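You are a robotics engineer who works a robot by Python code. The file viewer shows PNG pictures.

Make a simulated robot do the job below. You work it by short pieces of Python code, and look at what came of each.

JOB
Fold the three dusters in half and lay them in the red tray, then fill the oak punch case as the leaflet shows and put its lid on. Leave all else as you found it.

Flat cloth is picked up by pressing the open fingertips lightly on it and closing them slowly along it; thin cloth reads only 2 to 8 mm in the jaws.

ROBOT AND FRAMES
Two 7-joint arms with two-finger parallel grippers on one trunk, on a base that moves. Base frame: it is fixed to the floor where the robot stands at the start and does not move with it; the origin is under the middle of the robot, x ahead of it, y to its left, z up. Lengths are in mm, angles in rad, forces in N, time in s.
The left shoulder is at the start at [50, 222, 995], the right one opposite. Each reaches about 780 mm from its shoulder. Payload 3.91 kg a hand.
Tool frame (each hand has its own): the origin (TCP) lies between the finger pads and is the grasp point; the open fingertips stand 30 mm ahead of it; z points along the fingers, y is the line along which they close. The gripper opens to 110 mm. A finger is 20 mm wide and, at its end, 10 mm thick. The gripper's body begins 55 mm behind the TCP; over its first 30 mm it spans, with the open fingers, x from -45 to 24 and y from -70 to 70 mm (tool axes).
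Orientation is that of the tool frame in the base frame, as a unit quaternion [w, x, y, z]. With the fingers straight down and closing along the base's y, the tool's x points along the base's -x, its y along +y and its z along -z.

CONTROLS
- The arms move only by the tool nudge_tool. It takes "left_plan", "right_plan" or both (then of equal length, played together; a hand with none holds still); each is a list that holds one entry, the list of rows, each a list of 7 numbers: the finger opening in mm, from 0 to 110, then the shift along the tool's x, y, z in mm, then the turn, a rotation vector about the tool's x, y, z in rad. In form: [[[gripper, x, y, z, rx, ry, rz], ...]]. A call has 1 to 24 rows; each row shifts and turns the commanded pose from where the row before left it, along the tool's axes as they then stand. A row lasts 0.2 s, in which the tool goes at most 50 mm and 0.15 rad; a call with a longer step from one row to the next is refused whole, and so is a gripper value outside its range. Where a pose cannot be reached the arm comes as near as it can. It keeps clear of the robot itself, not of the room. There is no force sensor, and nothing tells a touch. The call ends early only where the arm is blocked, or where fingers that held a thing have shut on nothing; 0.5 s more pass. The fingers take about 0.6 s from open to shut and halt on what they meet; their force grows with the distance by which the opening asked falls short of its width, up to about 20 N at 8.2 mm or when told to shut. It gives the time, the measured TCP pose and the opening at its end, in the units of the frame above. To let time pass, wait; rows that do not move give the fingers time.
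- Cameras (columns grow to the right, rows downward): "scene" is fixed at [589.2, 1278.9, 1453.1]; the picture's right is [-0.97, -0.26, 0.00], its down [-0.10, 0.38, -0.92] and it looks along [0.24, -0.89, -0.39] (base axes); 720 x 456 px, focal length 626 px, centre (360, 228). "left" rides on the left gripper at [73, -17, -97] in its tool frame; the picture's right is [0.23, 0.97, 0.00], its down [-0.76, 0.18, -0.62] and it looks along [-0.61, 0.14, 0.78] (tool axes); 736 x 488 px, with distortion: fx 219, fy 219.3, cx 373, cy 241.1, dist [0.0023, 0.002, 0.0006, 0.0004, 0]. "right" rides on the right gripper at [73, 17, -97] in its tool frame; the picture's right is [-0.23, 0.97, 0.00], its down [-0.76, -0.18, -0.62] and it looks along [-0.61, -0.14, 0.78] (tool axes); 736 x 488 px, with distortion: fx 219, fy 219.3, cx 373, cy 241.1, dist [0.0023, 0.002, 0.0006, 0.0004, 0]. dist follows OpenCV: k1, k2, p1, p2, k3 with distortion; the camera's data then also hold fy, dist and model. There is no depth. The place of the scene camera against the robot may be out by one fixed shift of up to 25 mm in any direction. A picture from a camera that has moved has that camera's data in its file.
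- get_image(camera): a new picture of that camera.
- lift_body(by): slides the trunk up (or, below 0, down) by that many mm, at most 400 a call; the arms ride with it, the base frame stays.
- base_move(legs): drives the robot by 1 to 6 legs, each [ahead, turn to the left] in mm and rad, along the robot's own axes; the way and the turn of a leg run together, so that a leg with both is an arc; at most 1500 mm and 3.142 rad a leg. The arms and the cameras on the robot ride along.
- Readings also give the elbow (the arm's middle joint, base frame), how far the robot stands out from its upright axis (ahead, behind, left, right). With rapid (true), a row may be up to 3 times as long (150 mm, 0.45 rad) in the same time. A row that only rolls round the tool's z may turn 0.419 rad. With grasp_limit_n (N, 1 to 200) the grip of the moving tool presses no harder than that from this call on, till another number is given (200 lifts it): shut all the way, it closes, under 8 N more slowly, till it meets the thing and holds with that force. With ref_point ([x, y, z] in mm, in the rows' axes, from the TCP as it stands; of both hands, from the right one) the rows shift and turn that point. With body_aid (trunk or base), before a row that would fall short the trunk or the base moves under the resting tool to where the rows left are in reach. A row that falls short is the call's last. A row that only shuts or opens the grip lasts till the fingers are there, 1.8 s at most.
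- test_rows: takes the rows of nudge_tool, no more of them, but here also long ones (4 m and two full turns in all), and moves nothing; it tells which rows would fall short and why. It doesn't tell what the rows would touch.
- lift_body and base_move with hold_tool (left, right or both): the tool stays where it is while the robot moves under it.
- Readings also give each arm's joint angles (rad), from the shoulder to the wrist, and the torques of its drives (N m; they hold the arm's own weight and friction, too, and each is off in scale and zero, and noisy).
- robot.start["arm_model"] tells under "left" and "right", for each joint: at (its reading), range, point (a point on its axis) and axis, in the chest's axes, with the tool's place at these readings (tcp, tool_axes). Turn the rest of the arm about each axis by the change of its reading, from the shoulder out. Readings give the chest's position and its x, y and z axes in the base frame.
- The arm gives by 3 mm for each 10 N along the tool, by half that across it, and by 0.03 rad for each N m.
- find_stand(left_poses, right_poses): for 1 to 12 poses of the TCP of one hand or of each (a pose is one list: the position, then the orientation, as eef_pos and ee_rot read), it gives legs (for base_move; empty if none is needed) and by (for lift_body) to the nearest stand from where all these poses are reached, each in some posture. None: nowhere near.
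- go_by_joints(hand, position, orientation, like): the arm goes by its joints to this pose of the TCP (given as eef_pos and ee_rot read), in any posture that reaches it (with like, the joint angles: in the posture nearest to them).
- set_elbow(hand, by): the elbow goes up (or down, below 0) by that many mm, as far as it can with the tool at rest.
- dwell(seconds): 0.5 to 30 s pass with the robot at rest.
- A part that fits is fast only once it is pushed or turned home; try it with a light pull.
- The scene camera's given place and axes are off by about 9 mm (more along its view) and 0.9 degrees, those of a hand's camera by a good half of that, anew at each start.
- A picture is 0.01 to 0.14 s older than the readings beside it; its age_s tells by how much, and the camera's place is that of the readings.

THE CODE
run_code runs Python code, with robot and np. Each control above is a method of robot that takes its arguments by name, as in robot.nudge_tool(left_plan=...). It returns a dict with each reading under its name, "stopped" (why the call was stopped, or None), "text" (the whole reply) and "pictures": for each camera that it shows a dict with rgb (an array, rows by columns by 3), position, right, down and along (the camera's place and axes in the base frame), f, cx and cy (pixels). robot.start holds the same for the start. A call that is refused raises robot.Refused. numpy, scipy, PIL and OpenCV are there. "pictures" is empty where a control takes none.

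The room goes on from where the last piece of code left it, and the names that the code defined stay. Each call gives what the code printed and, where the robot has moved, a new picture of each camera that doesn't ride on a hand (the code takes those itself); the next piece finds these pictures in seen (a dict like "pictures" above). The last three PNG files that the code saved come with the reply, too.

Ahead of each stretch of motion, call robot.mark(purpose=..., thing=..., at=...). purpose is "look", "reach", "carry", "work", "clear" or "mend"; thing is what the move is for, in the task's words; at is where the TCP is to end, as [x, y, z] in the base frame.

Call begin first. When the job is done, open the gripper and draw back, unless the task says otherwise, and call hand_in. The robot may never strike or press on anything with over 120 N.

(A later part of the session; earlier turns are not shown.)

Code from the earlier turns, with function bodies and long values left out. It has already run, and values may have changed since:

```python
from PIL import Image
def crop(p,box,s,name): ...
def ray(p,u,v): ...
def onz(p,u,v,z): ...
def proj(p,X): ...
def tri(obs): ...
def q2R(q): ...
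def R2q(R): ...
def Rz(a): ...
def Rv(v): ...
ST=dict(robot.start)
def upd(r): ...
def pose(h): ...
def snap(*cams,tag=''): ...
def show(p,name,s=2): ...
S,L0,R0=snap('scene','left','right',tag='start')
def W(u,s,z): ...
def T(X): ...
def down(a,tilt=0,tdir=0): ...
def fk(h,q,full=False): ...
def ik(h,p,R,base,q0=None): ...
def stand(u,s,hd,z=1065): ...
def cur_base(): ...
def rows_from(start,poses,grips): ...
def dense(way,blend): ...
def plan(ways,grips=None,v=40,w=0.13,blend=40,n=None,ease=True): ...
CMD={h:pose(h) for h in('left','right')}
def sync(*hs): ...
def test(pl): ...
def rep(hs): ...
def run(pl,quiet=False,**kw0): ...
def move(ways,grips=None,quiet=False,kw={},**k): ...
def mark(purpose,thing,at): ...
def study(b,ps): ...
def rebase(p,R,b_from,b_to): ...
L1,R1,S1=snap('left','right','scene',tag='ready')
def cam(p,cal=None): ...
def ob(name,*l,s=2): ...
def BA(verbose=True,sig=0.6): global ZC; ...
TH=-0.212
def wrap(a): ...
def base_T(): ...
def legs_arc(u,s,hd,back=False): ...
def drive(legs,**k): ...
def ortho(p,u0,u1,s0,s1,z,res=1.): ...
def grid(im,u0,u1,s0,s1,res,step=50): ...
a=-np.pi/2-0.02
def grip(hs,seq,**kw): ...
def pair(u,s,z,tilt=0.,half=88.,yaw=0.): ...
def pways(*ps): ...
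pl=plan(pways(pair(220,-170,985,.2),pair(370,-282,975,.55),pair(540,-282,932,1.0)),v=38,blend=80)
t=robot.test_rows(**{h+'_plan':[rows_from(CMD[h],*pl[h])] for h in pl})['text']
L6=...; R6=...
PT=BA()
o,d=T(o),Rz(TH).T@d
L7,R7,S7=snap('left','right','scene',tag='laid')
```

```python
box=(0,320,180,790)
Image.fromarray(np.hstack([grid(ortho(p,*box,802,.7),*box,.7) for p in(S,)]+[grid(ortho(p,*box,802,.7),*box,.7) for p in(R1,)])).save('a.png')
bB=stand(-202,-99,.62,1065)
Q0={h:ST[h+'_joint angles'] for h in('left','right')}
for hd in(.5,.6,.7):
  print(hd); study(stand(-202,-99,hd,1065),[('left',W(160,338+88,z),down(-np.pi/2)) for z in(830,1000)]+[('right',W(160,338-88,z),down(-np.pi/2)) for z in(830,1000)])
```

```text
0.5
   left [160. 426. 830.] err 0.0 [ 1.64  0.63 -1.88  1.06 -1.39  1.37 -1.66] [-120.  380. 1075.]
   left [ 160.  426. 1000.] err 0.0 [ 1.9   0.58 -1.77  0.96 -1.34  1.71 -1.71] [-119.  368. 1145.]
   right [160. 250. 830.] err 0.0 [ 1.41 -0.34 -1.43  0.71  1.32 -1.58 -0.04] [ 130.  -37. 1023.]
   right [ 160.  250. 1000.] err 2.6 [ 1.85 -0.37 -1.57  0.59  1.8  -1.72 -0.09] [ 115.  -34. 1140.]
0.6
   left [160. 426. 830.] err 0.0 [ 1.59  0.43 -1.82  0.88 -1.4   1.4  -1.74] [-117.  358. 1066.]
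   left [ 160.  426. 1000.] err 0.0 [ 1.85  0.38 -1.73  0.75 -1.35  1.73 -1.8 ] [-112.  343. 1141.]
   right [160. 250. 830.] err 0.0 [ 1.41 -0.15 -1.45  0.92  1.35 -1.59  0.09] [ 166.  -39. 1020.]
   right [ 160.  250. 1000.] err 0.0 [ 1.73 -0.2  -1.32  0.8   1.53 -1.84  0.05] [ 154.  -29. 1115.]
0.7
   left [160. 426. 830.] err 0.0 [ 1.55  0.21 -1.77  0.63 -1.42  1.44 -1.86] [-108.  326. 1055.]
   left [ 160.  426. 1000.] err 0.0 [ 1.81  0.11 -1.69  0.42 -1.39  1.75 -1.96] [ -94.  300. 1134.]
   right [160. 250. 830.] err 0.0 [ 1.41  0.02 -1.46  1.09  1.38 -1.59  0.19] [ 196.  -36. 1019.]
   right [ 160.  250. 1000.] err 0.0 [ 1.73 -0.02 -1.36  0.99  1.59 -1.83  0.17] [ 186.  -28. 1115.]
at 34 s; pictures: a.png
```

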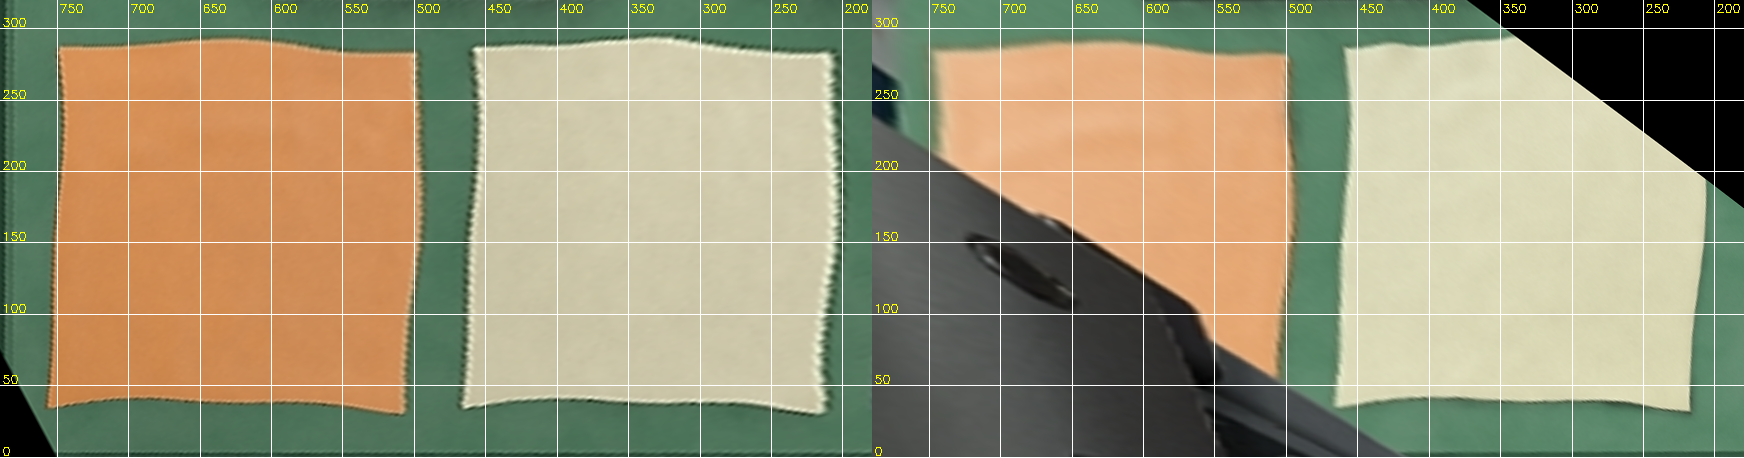

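```python
bB=stand(-202,-99,.6,cur_base()[3])
def cloth_pair(k,z): return {'left':(W(163,134+290*k,z),down(a)),'right':(W(159.5,-42+290*k,z),down(a))}
rd={h:rebase(*v,bB,cur_base()) for h,v in cloth_pair(1,995).items()}
p1=plan(pways(pair(374,-281,850,.6),pair(360,-270,920,.4),rd),{'left':[24,56,56],'right':[24,56,56]},v=40,blend=30)
for h in p1: p1[h]=([CMD[h]]*2+p1[h][0],[22,22]+p1[h][1])
test(p1)
mark('clear','purple duster',(rd['left'][0]+rd['right'][0])/2)
run(p1)
L8,R8,S8=snap('left','right','scene',tag='released')
show(L8,'a.png',1.5); show(R8,'b.png',1.5); crop(S8,(340,90,520,220),6,'c.png'); print(L8['id'])
```

```text
every row is in reach
t 37.2 rows 13
left T [429.28   6.68 994.9 ] err [ 1.26  0.32 -0.1 ] rot err mrad [1.39 2.46 3.27] w 56.3 elbow [ 177.28  139.53 1145.  ] q [1.87, 0.36, -1.82, 0.73, -1.28, 1.69, -1.83] tq [16.18, 0.83, 3.86, -2.74, -0.07, 0.14, -0.06]
right T [ 300.62 -114.61  995.2 ] err [ 0.73 -0.26  0.2 ] rot err mrad [-2.46  1.39 -0.58] w 55.6 elbow [  97.72 -308.23 1120.  ] q [1.75, -0.19, -1.39, 0.82, 1.6, -1.8, 0.08] tq [10.14, 0.75, 2.84, -0.3, -0.13, 0.06, 0.09]
27
at 37 s; pictures: scene, a.png, b.png, c.png
```

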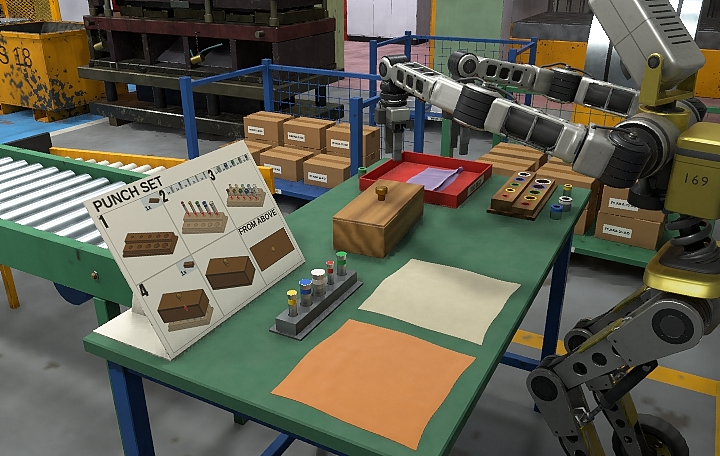

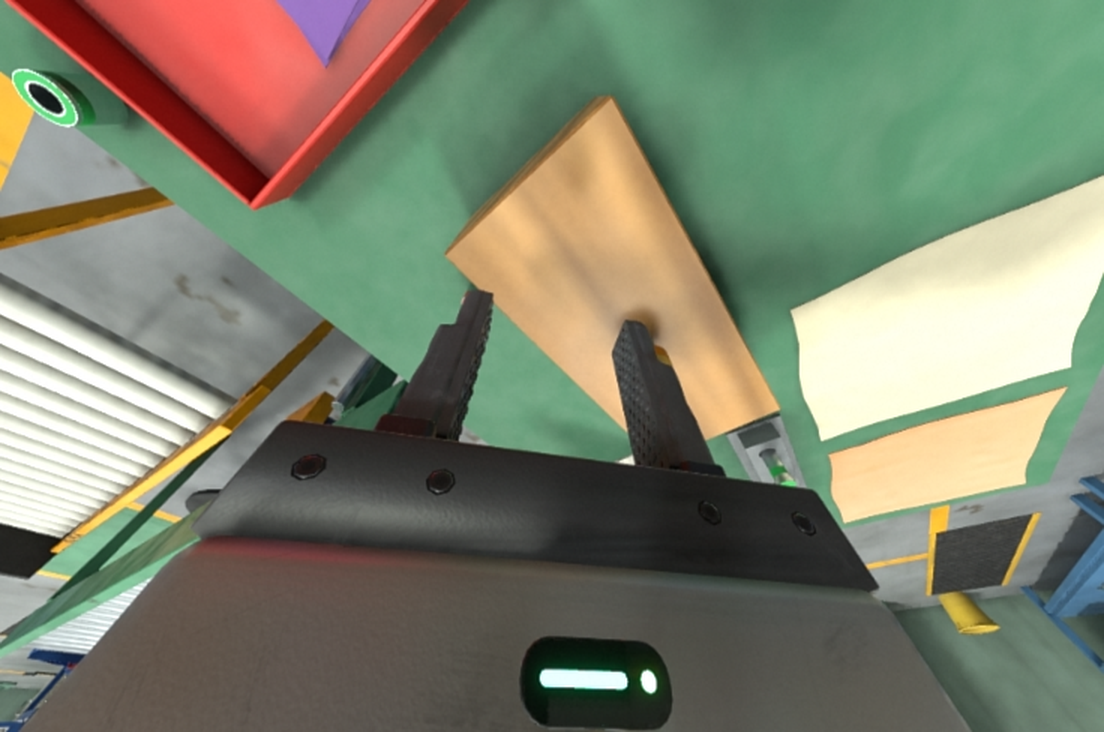

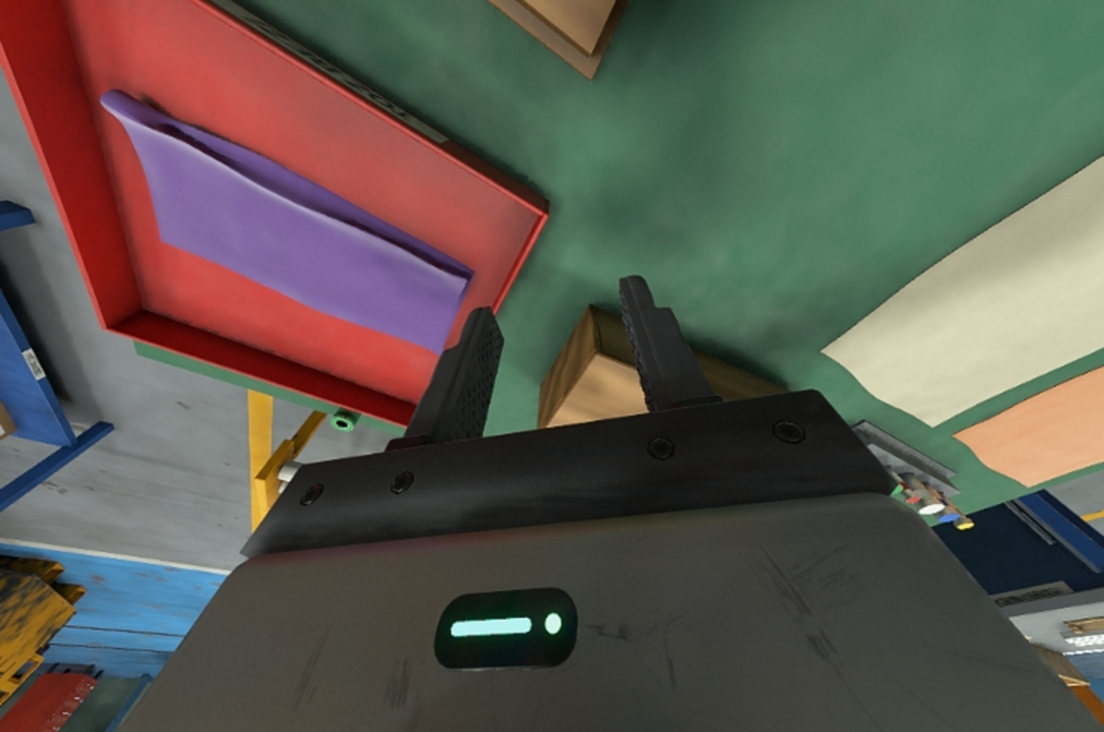

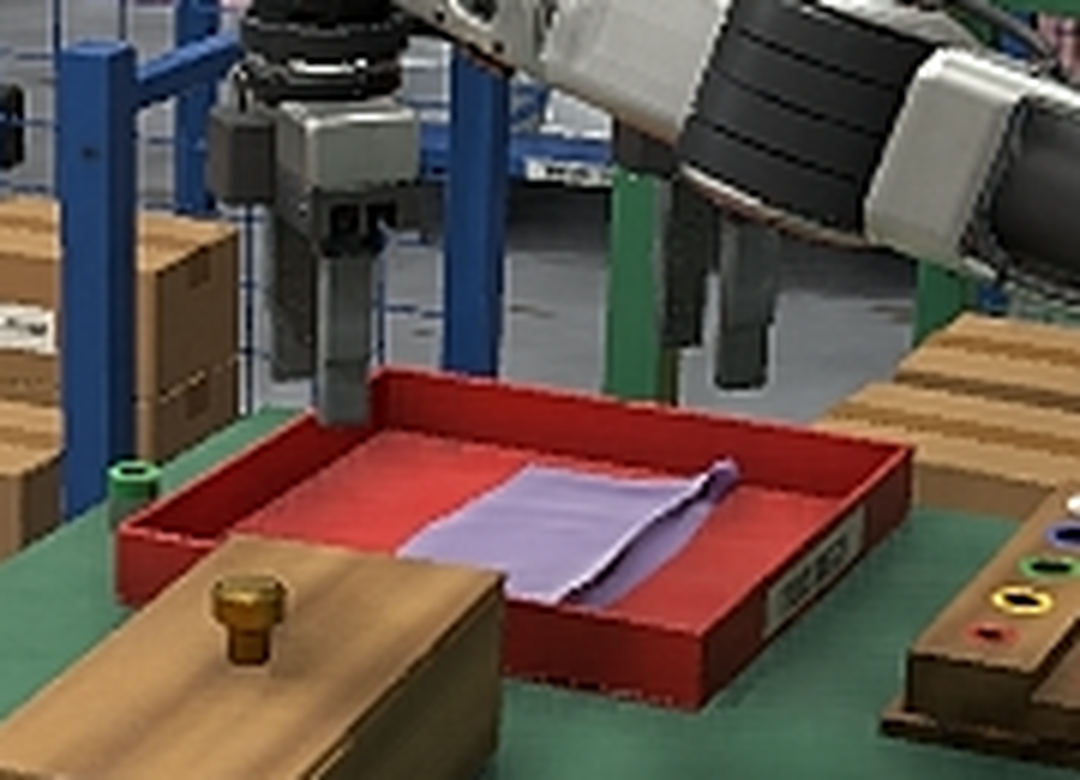

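```python
box=(280,620,-460,-100)
Image.fromarray(np.hstack([grid(ortho(p,*box,808,.6),*box,.6) for p in(R8,L8,S8)])).save('a.png')
crop(R8,(50,40,340,250),5,'b.png')
crop(S8,(395,155,475,200),16,'c.png')
```

```text
at 37 s; pictures: a.png, b.png, c.png
```

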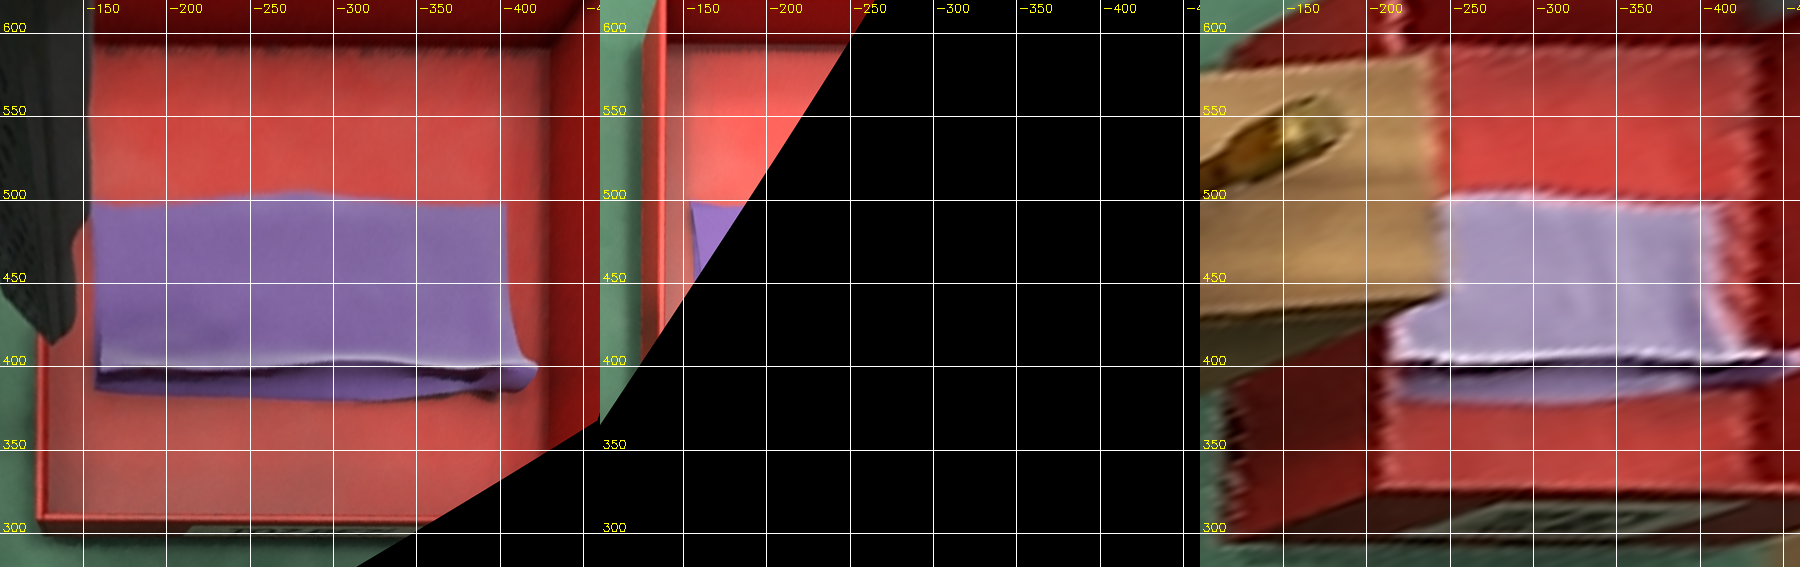

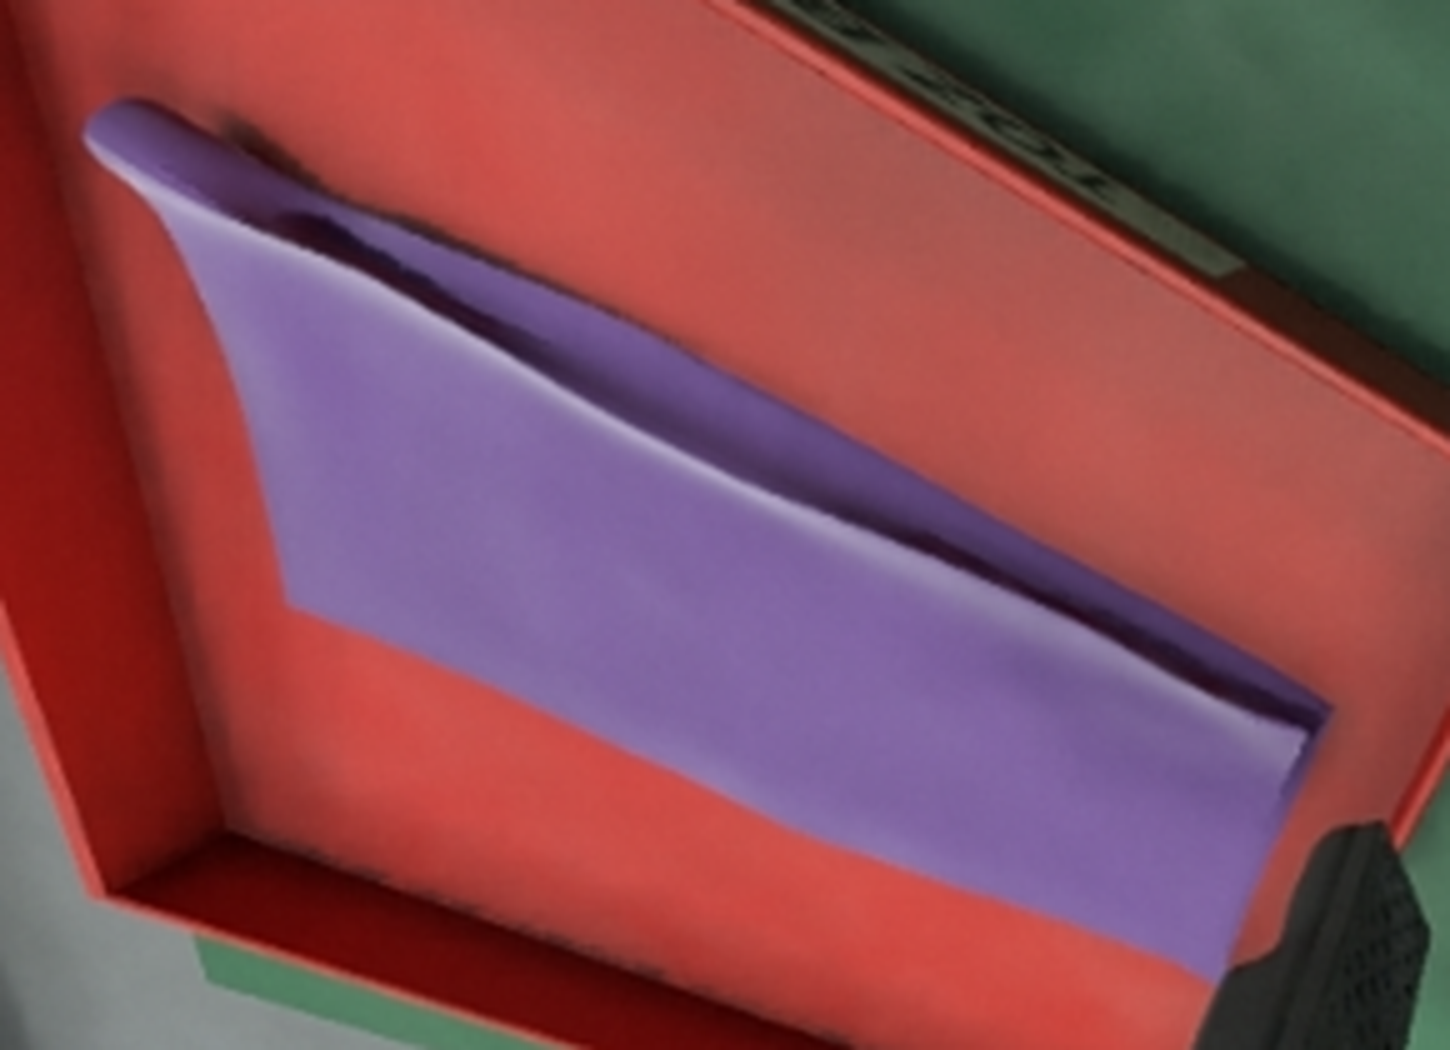

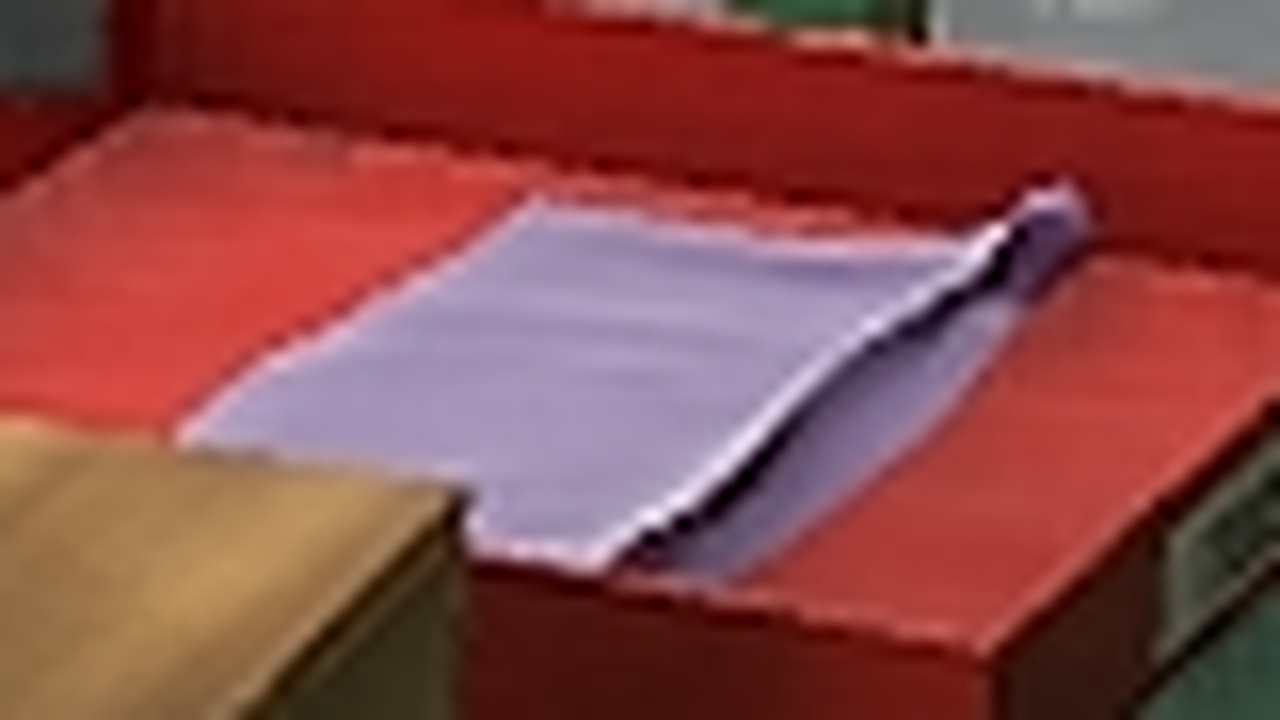

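```python
mark('reach','cream duster',W(161,336,830))
drive([[0.,float(wrap(.6-base_T()[2]))]])
L9,R9,S9=snap('left','right','scene',tag='above cream')
box=(0,320,180,500)
Image.fromarray(np.hstack([grid(ortho(p,*box,802,.6),*box,.6) for p in(L9,R9)])).save('a.png'); show(L9,'b.png',1.5); print(L9['id'])
c=cloth_pair(1,829.5); test(plan(pways(c),{'left':34,'right':34}))
```

```text
t 39.7 stopped None base [-201.03  -99.32    0.59] [660.0, 290.0, 370.0, 290.0]
left T [169.18 421.44 994.5 ] err [0. 0. 0.] rot err mrad [0. 0. 0.] w 56.3 elbow [-104.71  337.63 1145.  ] q [1.87, 0.36, -1.82, 0.73, -1.28, 1.69, -1.83] tq [15.22, 0.58, 4.22, -2.83, -0.05, 0.21, -0.14]
right T [164.41 244.98 995.1 ] err [0. 0. 0.] rot err mrad [0. 0. 0.] w 55.6 elbow [ 157.68  -35.51 1120.  ] q [1.75, -0.19, -1.39, 0.82, 1.6, -1.8, 0.07] tq [9.9, 1.43, 3.26, 0.3, 0.04, 0.02, 0.06]
30
every row is in reach
at 40 s; pictures: scene, a.png, b.png
```

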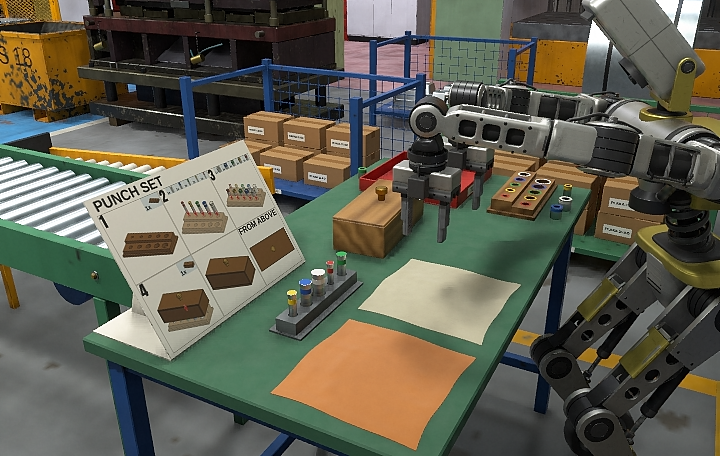

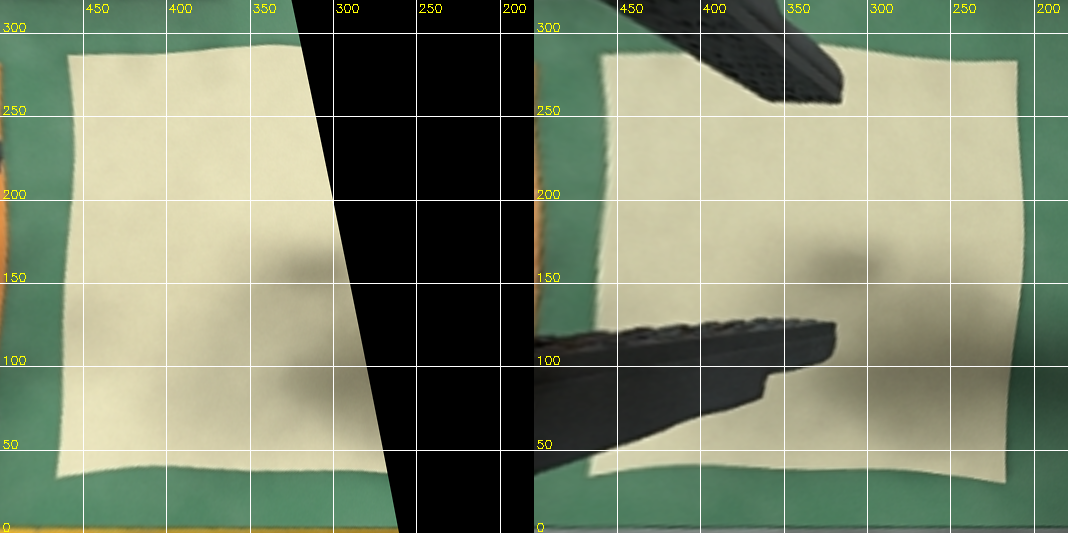

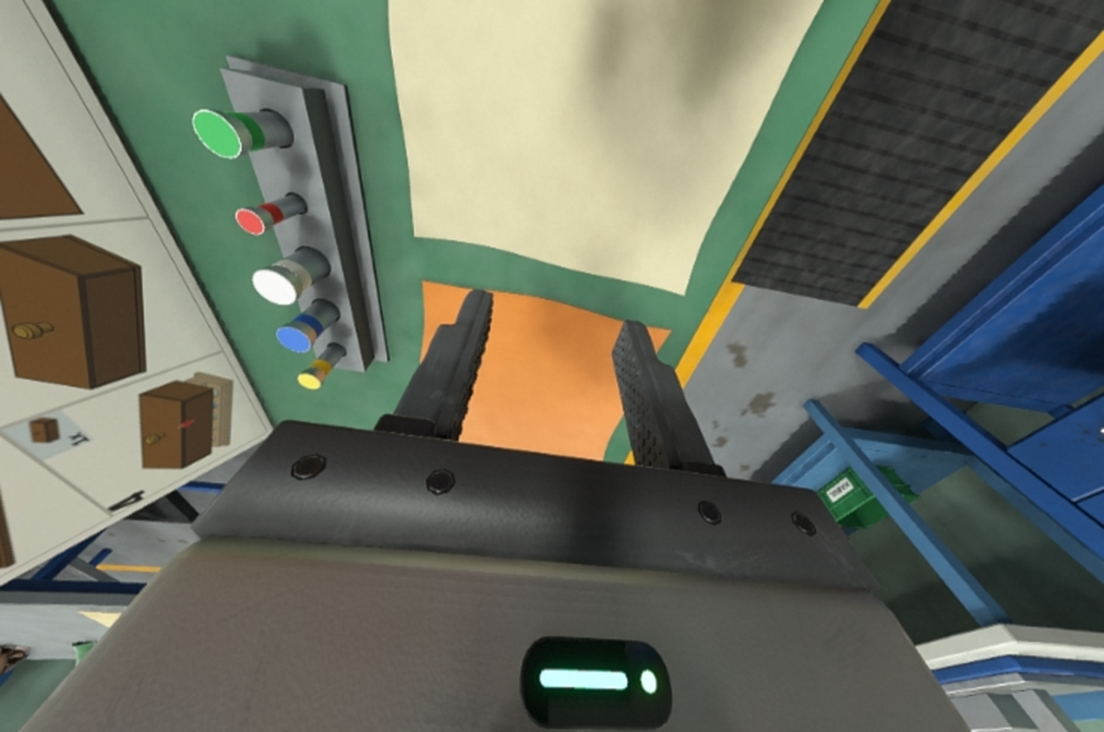

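```python
def pinch(k,op=36):
    p=plan(pways(cloth_pair(k,880),cloth_pair(k,836)),{'left':op,'right':op},v=40)
    c=cloth_pair(k,829.5)
    for h in p: p[h]=(p[h][0]+[c[h]],p[h][1]+[op])
    run(p)
pinch(1)
ez=[pose(h)[0][2]-CMD[h][0][2] for h in('left','right')]; print(ez)
snap('left','right',tag='press cream')
if min(ez)>0.8:
    mark('work','cream duster',W(161,336,830))
    grip(['left','right'],[29,22,14,0])
    L4,R4=snap('left','right',tag='pinch cream')
    show(L4,'a.png',1.5); show(R4,'b.png',1.5)
```

```text
t 41.3 rows 7
left T [162.67 424.13 831.5 ] err [-0.33  0.13  2.  ] rot err mrad [ 1.24 -1.57 -3.37] w 36.4 elbow [-114.23  358.09 1069.  ] q [1.61, 0.44, -1.85, 0.89, -1.37, 1.39, -1.76] tq [13.53, 1.18, 4.44, -2.27, 0.02, -0.01, -0.05]
right T [159.28 247.87 831.4 ] err [-0.22 -0.13  1.9 ] rot err mrad [-3.14 -2.48  1.  ] w 35.7 elbow [ 167.74  -39.48 1032.  ] q [1.46, -0.15, -1.54, 0.92, 1.46, -1.54, 0.12] tq [8.64, -0.8, 2.62, 1.13, 0.11, 0.05, 0.08]
[np.float64(2.0), np.float64(1.8999999999999773)]
t 47.7 None
left T [162.89 424.07 831.4 ] err [-0.11  0.07  1.9 ] rot err mrad [ 1.83 -8.76 -3.37] w 2.4 elbow [-115.42  358.85 1069.  ] q [1.61, 0.44, -1.85, 0.9, -1.37, 1.38, -1.75] tq [13.31, 1.53, 3.67, -2.37, -0.06, 0.55, -0.08]
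right T [158.49 248.21 831.4 ] err [-1.01  0.21  1.9 ] rot err mrad [ 2.48 -3.14 -3.37] w 2.1 elbow [ 167.95  -40.46 1032.  ] q [1.46, -0.15, -1.54, 0.93, 1.46, -1.54, 0.13] tq [8.7, -1.17, 2.59, 0.63, 0.06, 0.08, 0.09]
at 48 s; pictures: scene, a.png, b.png
```

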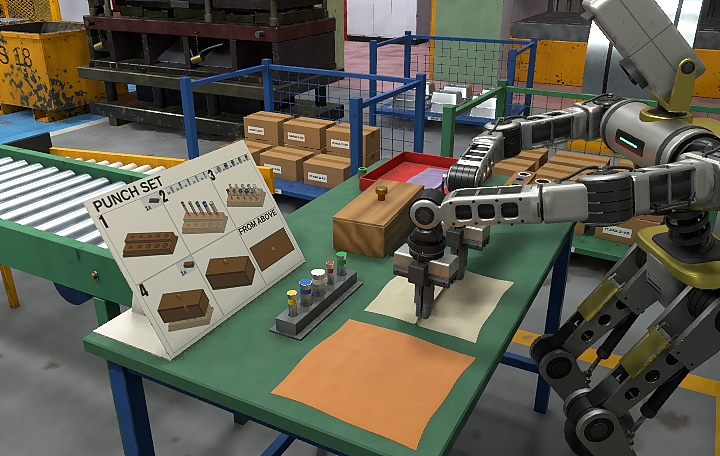

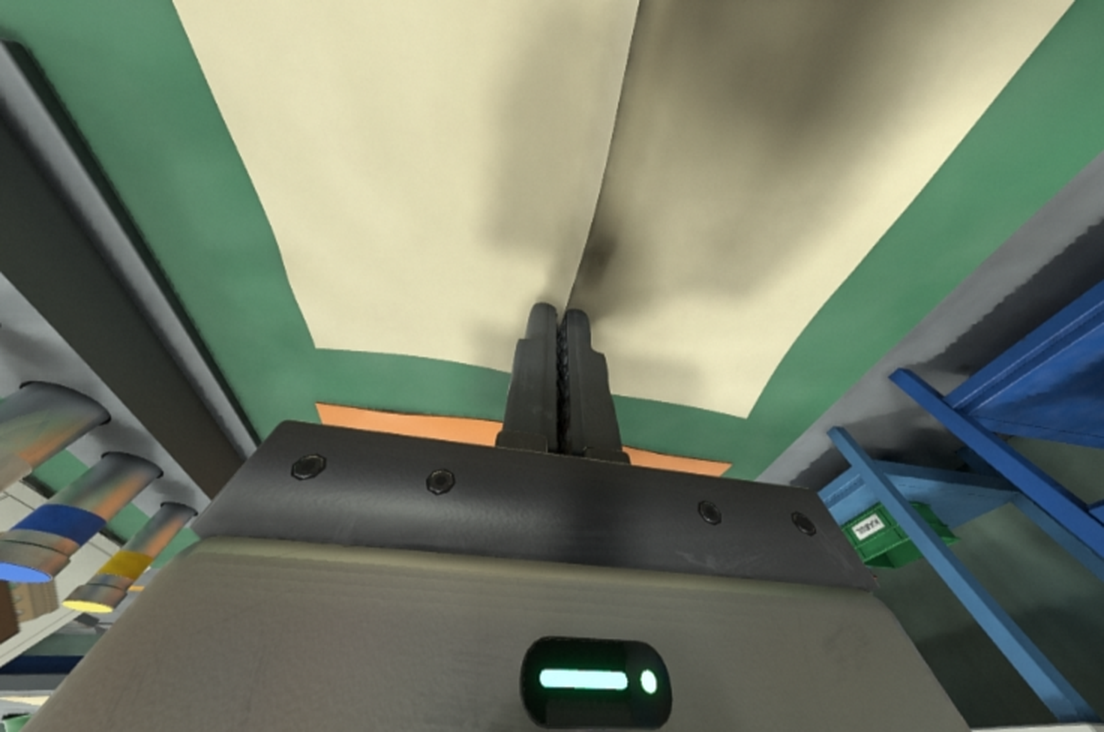

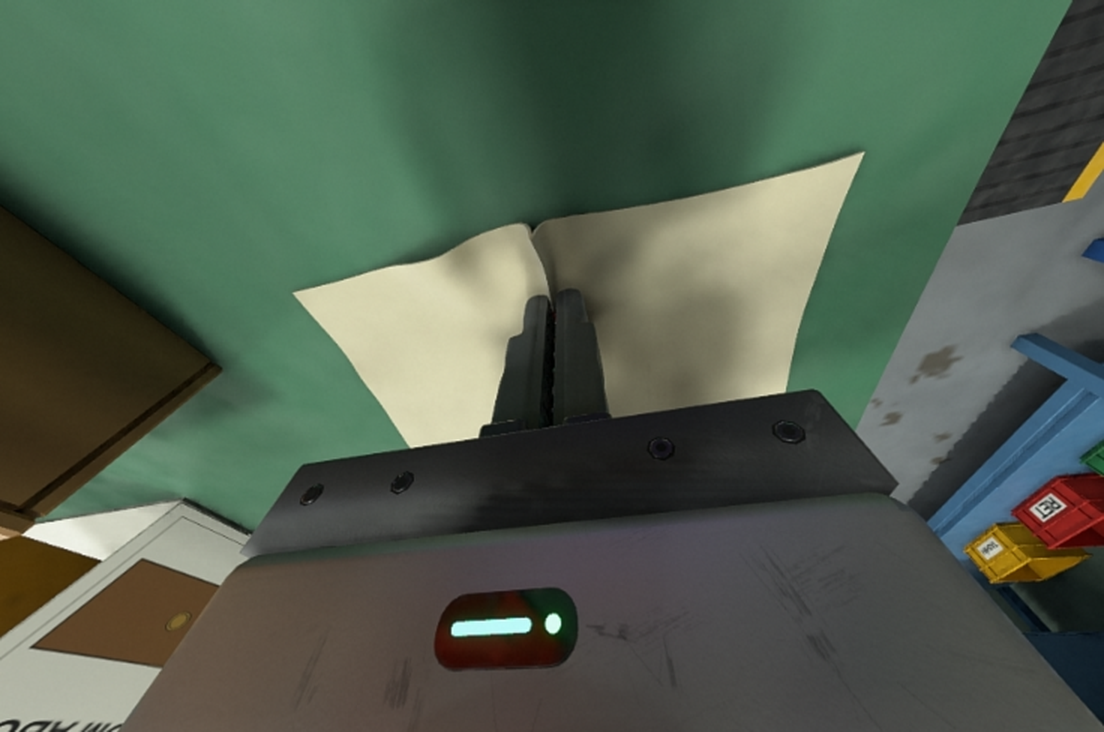

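```python
bA=stand(-201,-99,-.2,cur_base()[3])
carry={h:rebase(*v,bA,cur_base()) for h,v in pair(220,-215,985,.15).items()}
pl=plan(pways(cloth_pair(1,900),cloth_pair(1,1005),carry),v=28,w=.11,blend=45); test(pl)
mark('work','cream duster',(carry['left'][0]+carry['right'][0])/2)
run(pl)
L5,R5,S5=snap('left','right','scene',tag='hang cream')
show(L5,'a.png',1.5); show(R5,'b.png',1.5); crop(S5,(380,110,560,280),6,'c.png')
```

```text
every row is in reach
t 51.5 rows 17
left T [ 110.31  177.9  1015.5 ] err [-0.54  0.59  0.84] rot err mrad [-4.85 -0.69  1.98] w 2.4 elbow [-142.63  328.45 1215.  ] q [2.15, 0.41, -1.79, 1.77, -1.2, 1.48, -0.07] tq [10.71, 2.07, 6.31, -4.14, -0.04, 0.13, -0.17]
right T [ 235.43   54.26 1014.9 ] err [-0.72  0.55  0.24] rot err mrad [-6.6   0.26  1.91] w 2.1 elbow [ 258.08 -235.87 1114.  ] q [1.74, 0.58, -1.33, 1.74, 1.65, -1.79, -0.6] tq [9.43, 0.12, 4.41, -0.8, -0.06, -0.16, 0.09]
at 52 s; pictures: scene, a.png, b.png, c.png
```

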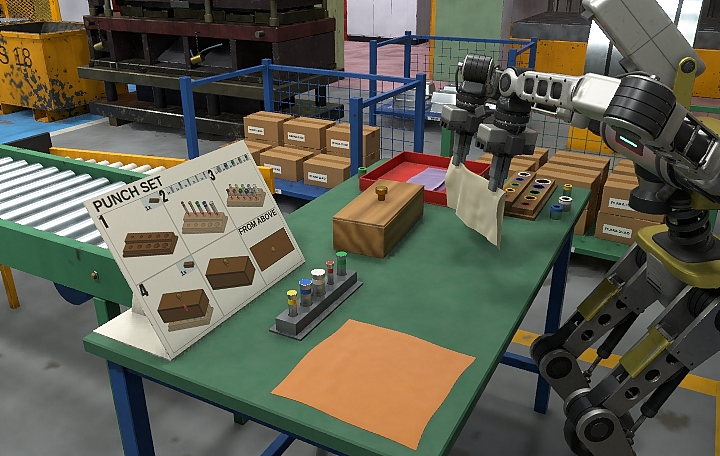

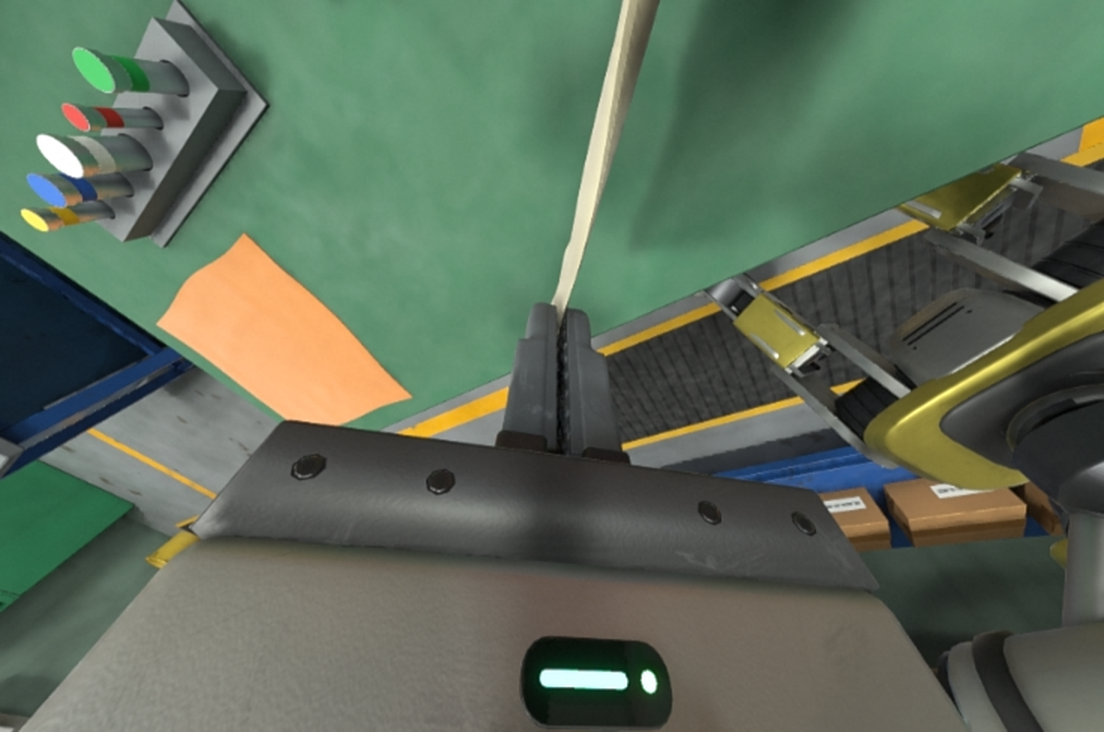

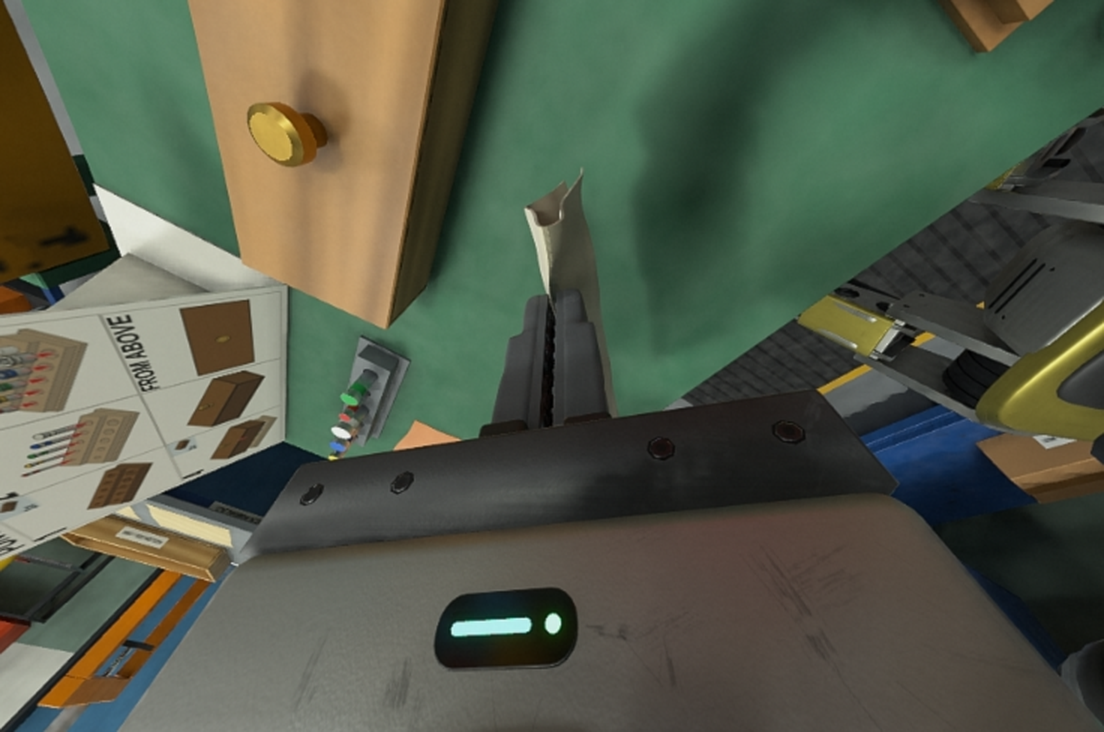

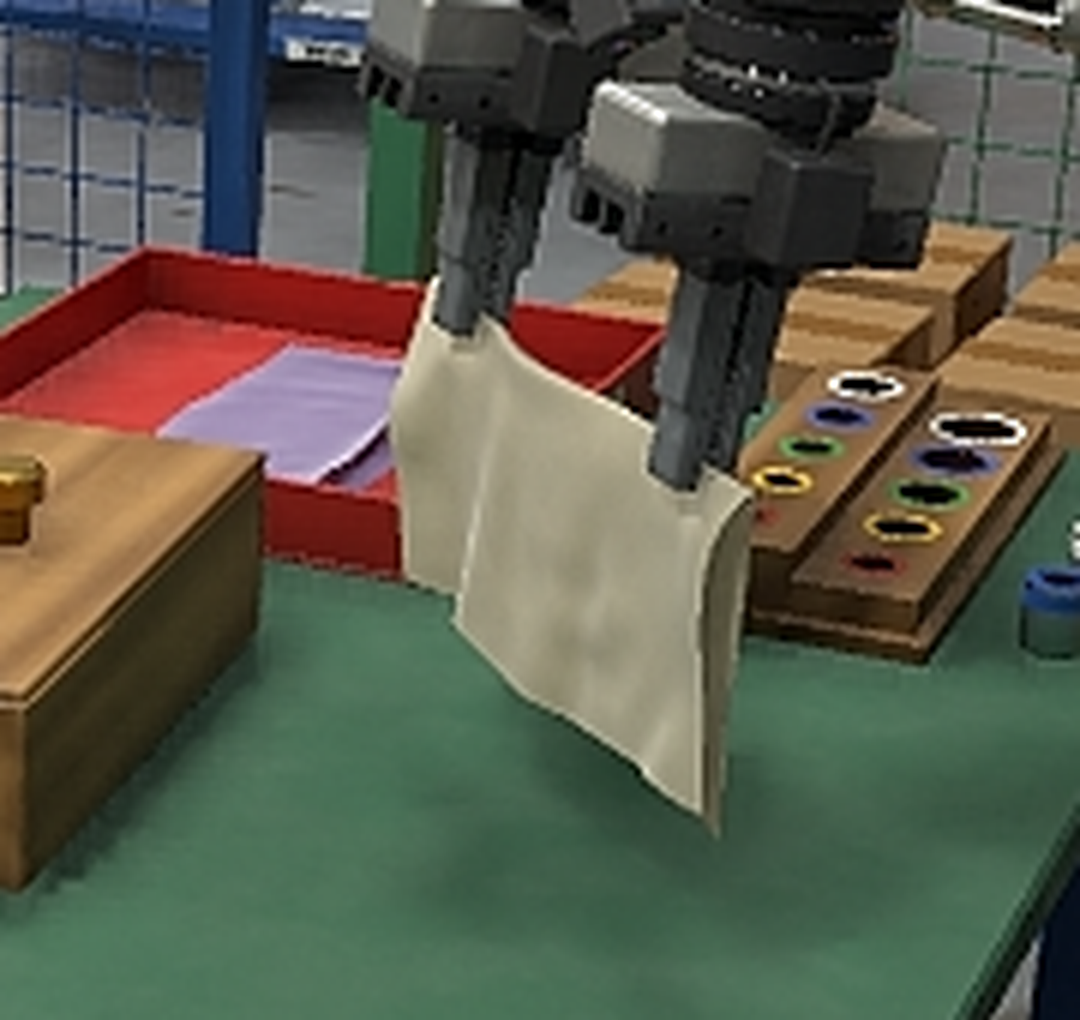

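```python
def sync_drive(legs):
    "drive; the commanded poses ride along with the body"
    b0=cur_base(); c0=dict(CMD); m0={h:pose(h) for h in CMD}
    r=upd(robot.base_move(legs=legs))
    for h in CMD:
        p,R=pose(h); M=R@m0[h][1].T; CMD[h]=(p+M@(c0[h][0]-m0[h][0]),M@c0[h][1])
    print('t',ST['time_s'],'stopped',r['stopped'],'base',base_T(),ST['stands out']); return r
mark('carry','cream duster',W(416,-281,851))
sync_drive([[0.,float(wrap(-.2-base_T()[2]))]]); rep(['left','right'])
pl=plan(pways(pair(400,-281,985,.65),pair(568,-281,942,1.12)),v=38,blend=80)
t=robot.test_rows(**{h+'_plan':[rows_from(CMD[h],*pl[h])] for h in pl})['text']; print(t)
if 'every' in t:
    run(pl)
    L6,R6,S6=snap('left','right','scene',tag='over tray')
    show(L6,'a.png',1.5); show(R6,'b.png',1.5); crop(S6,(340,90,520,220),6,'c.png'); print(L6['id'])
```

```text
t 55.1 stopped None base [-201.37  -99.19   -0.19] [500.0, 290.0, 380.0, 440.0]
left T [ 215.25 -121.93 1015.  ] err [0.03 0.8  0.84] rot err mrad [-3.92  2.93  1.99] w 2.4 elbow [ 141.43  163.53 1214.  ] q [2.15, 0.41, -1.79, 1.77, -1.2, 1.48, -0.07] tq [10.97, 1.76, 6.26, -3.59, -0.11, 0.15, -0.12]
right T [ 216.63 -297.06 1014.8 ] err [-0.12  0.9   0.24] rot err mrad [-4.48  4.85  1.92] w 2.1 elbow [  28.63 -519.5  1114.  ] q [1.74, 0.58, -1.33, 1.74, 1.65, -1.79, -0.6] tq [9.03, -0.27, 4.23, -0.85, -0.18, 0.12, 0.04]
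every row is in reach
t 58.5 rows 11
left T [ 540.45 -191.87  955.2 ] err [-0.55  1.13  0.13] rot err mrad [-6.64  4.26  1.9 ] w 2.4 elbow [ 167.3     5.33 1097.  ] q [1.72, -0.11, -2.19, 0.65, -2.13, 0.8, -0.09] tq [17.15, 2.06, 2.35, -4.35, -0.54, 0.07, -0.02]
right T [ 540.66 -367.76  954.5 ] err [-0.34  1.24 -0.57] rot err mrad [-3.18  7.06  2.17] w 2.1 elbow [  86.65 -423.14 1035.  ] q [1.46, 0.21, -1.36, 0.67, 0.9, -0.55, -1.06] tq [13.16, 0.39, 2.85, 1.59, -0.3, 0.9, 0.04]
40
at 60 s; pictures: scene, a.png, b.png, c.png
```

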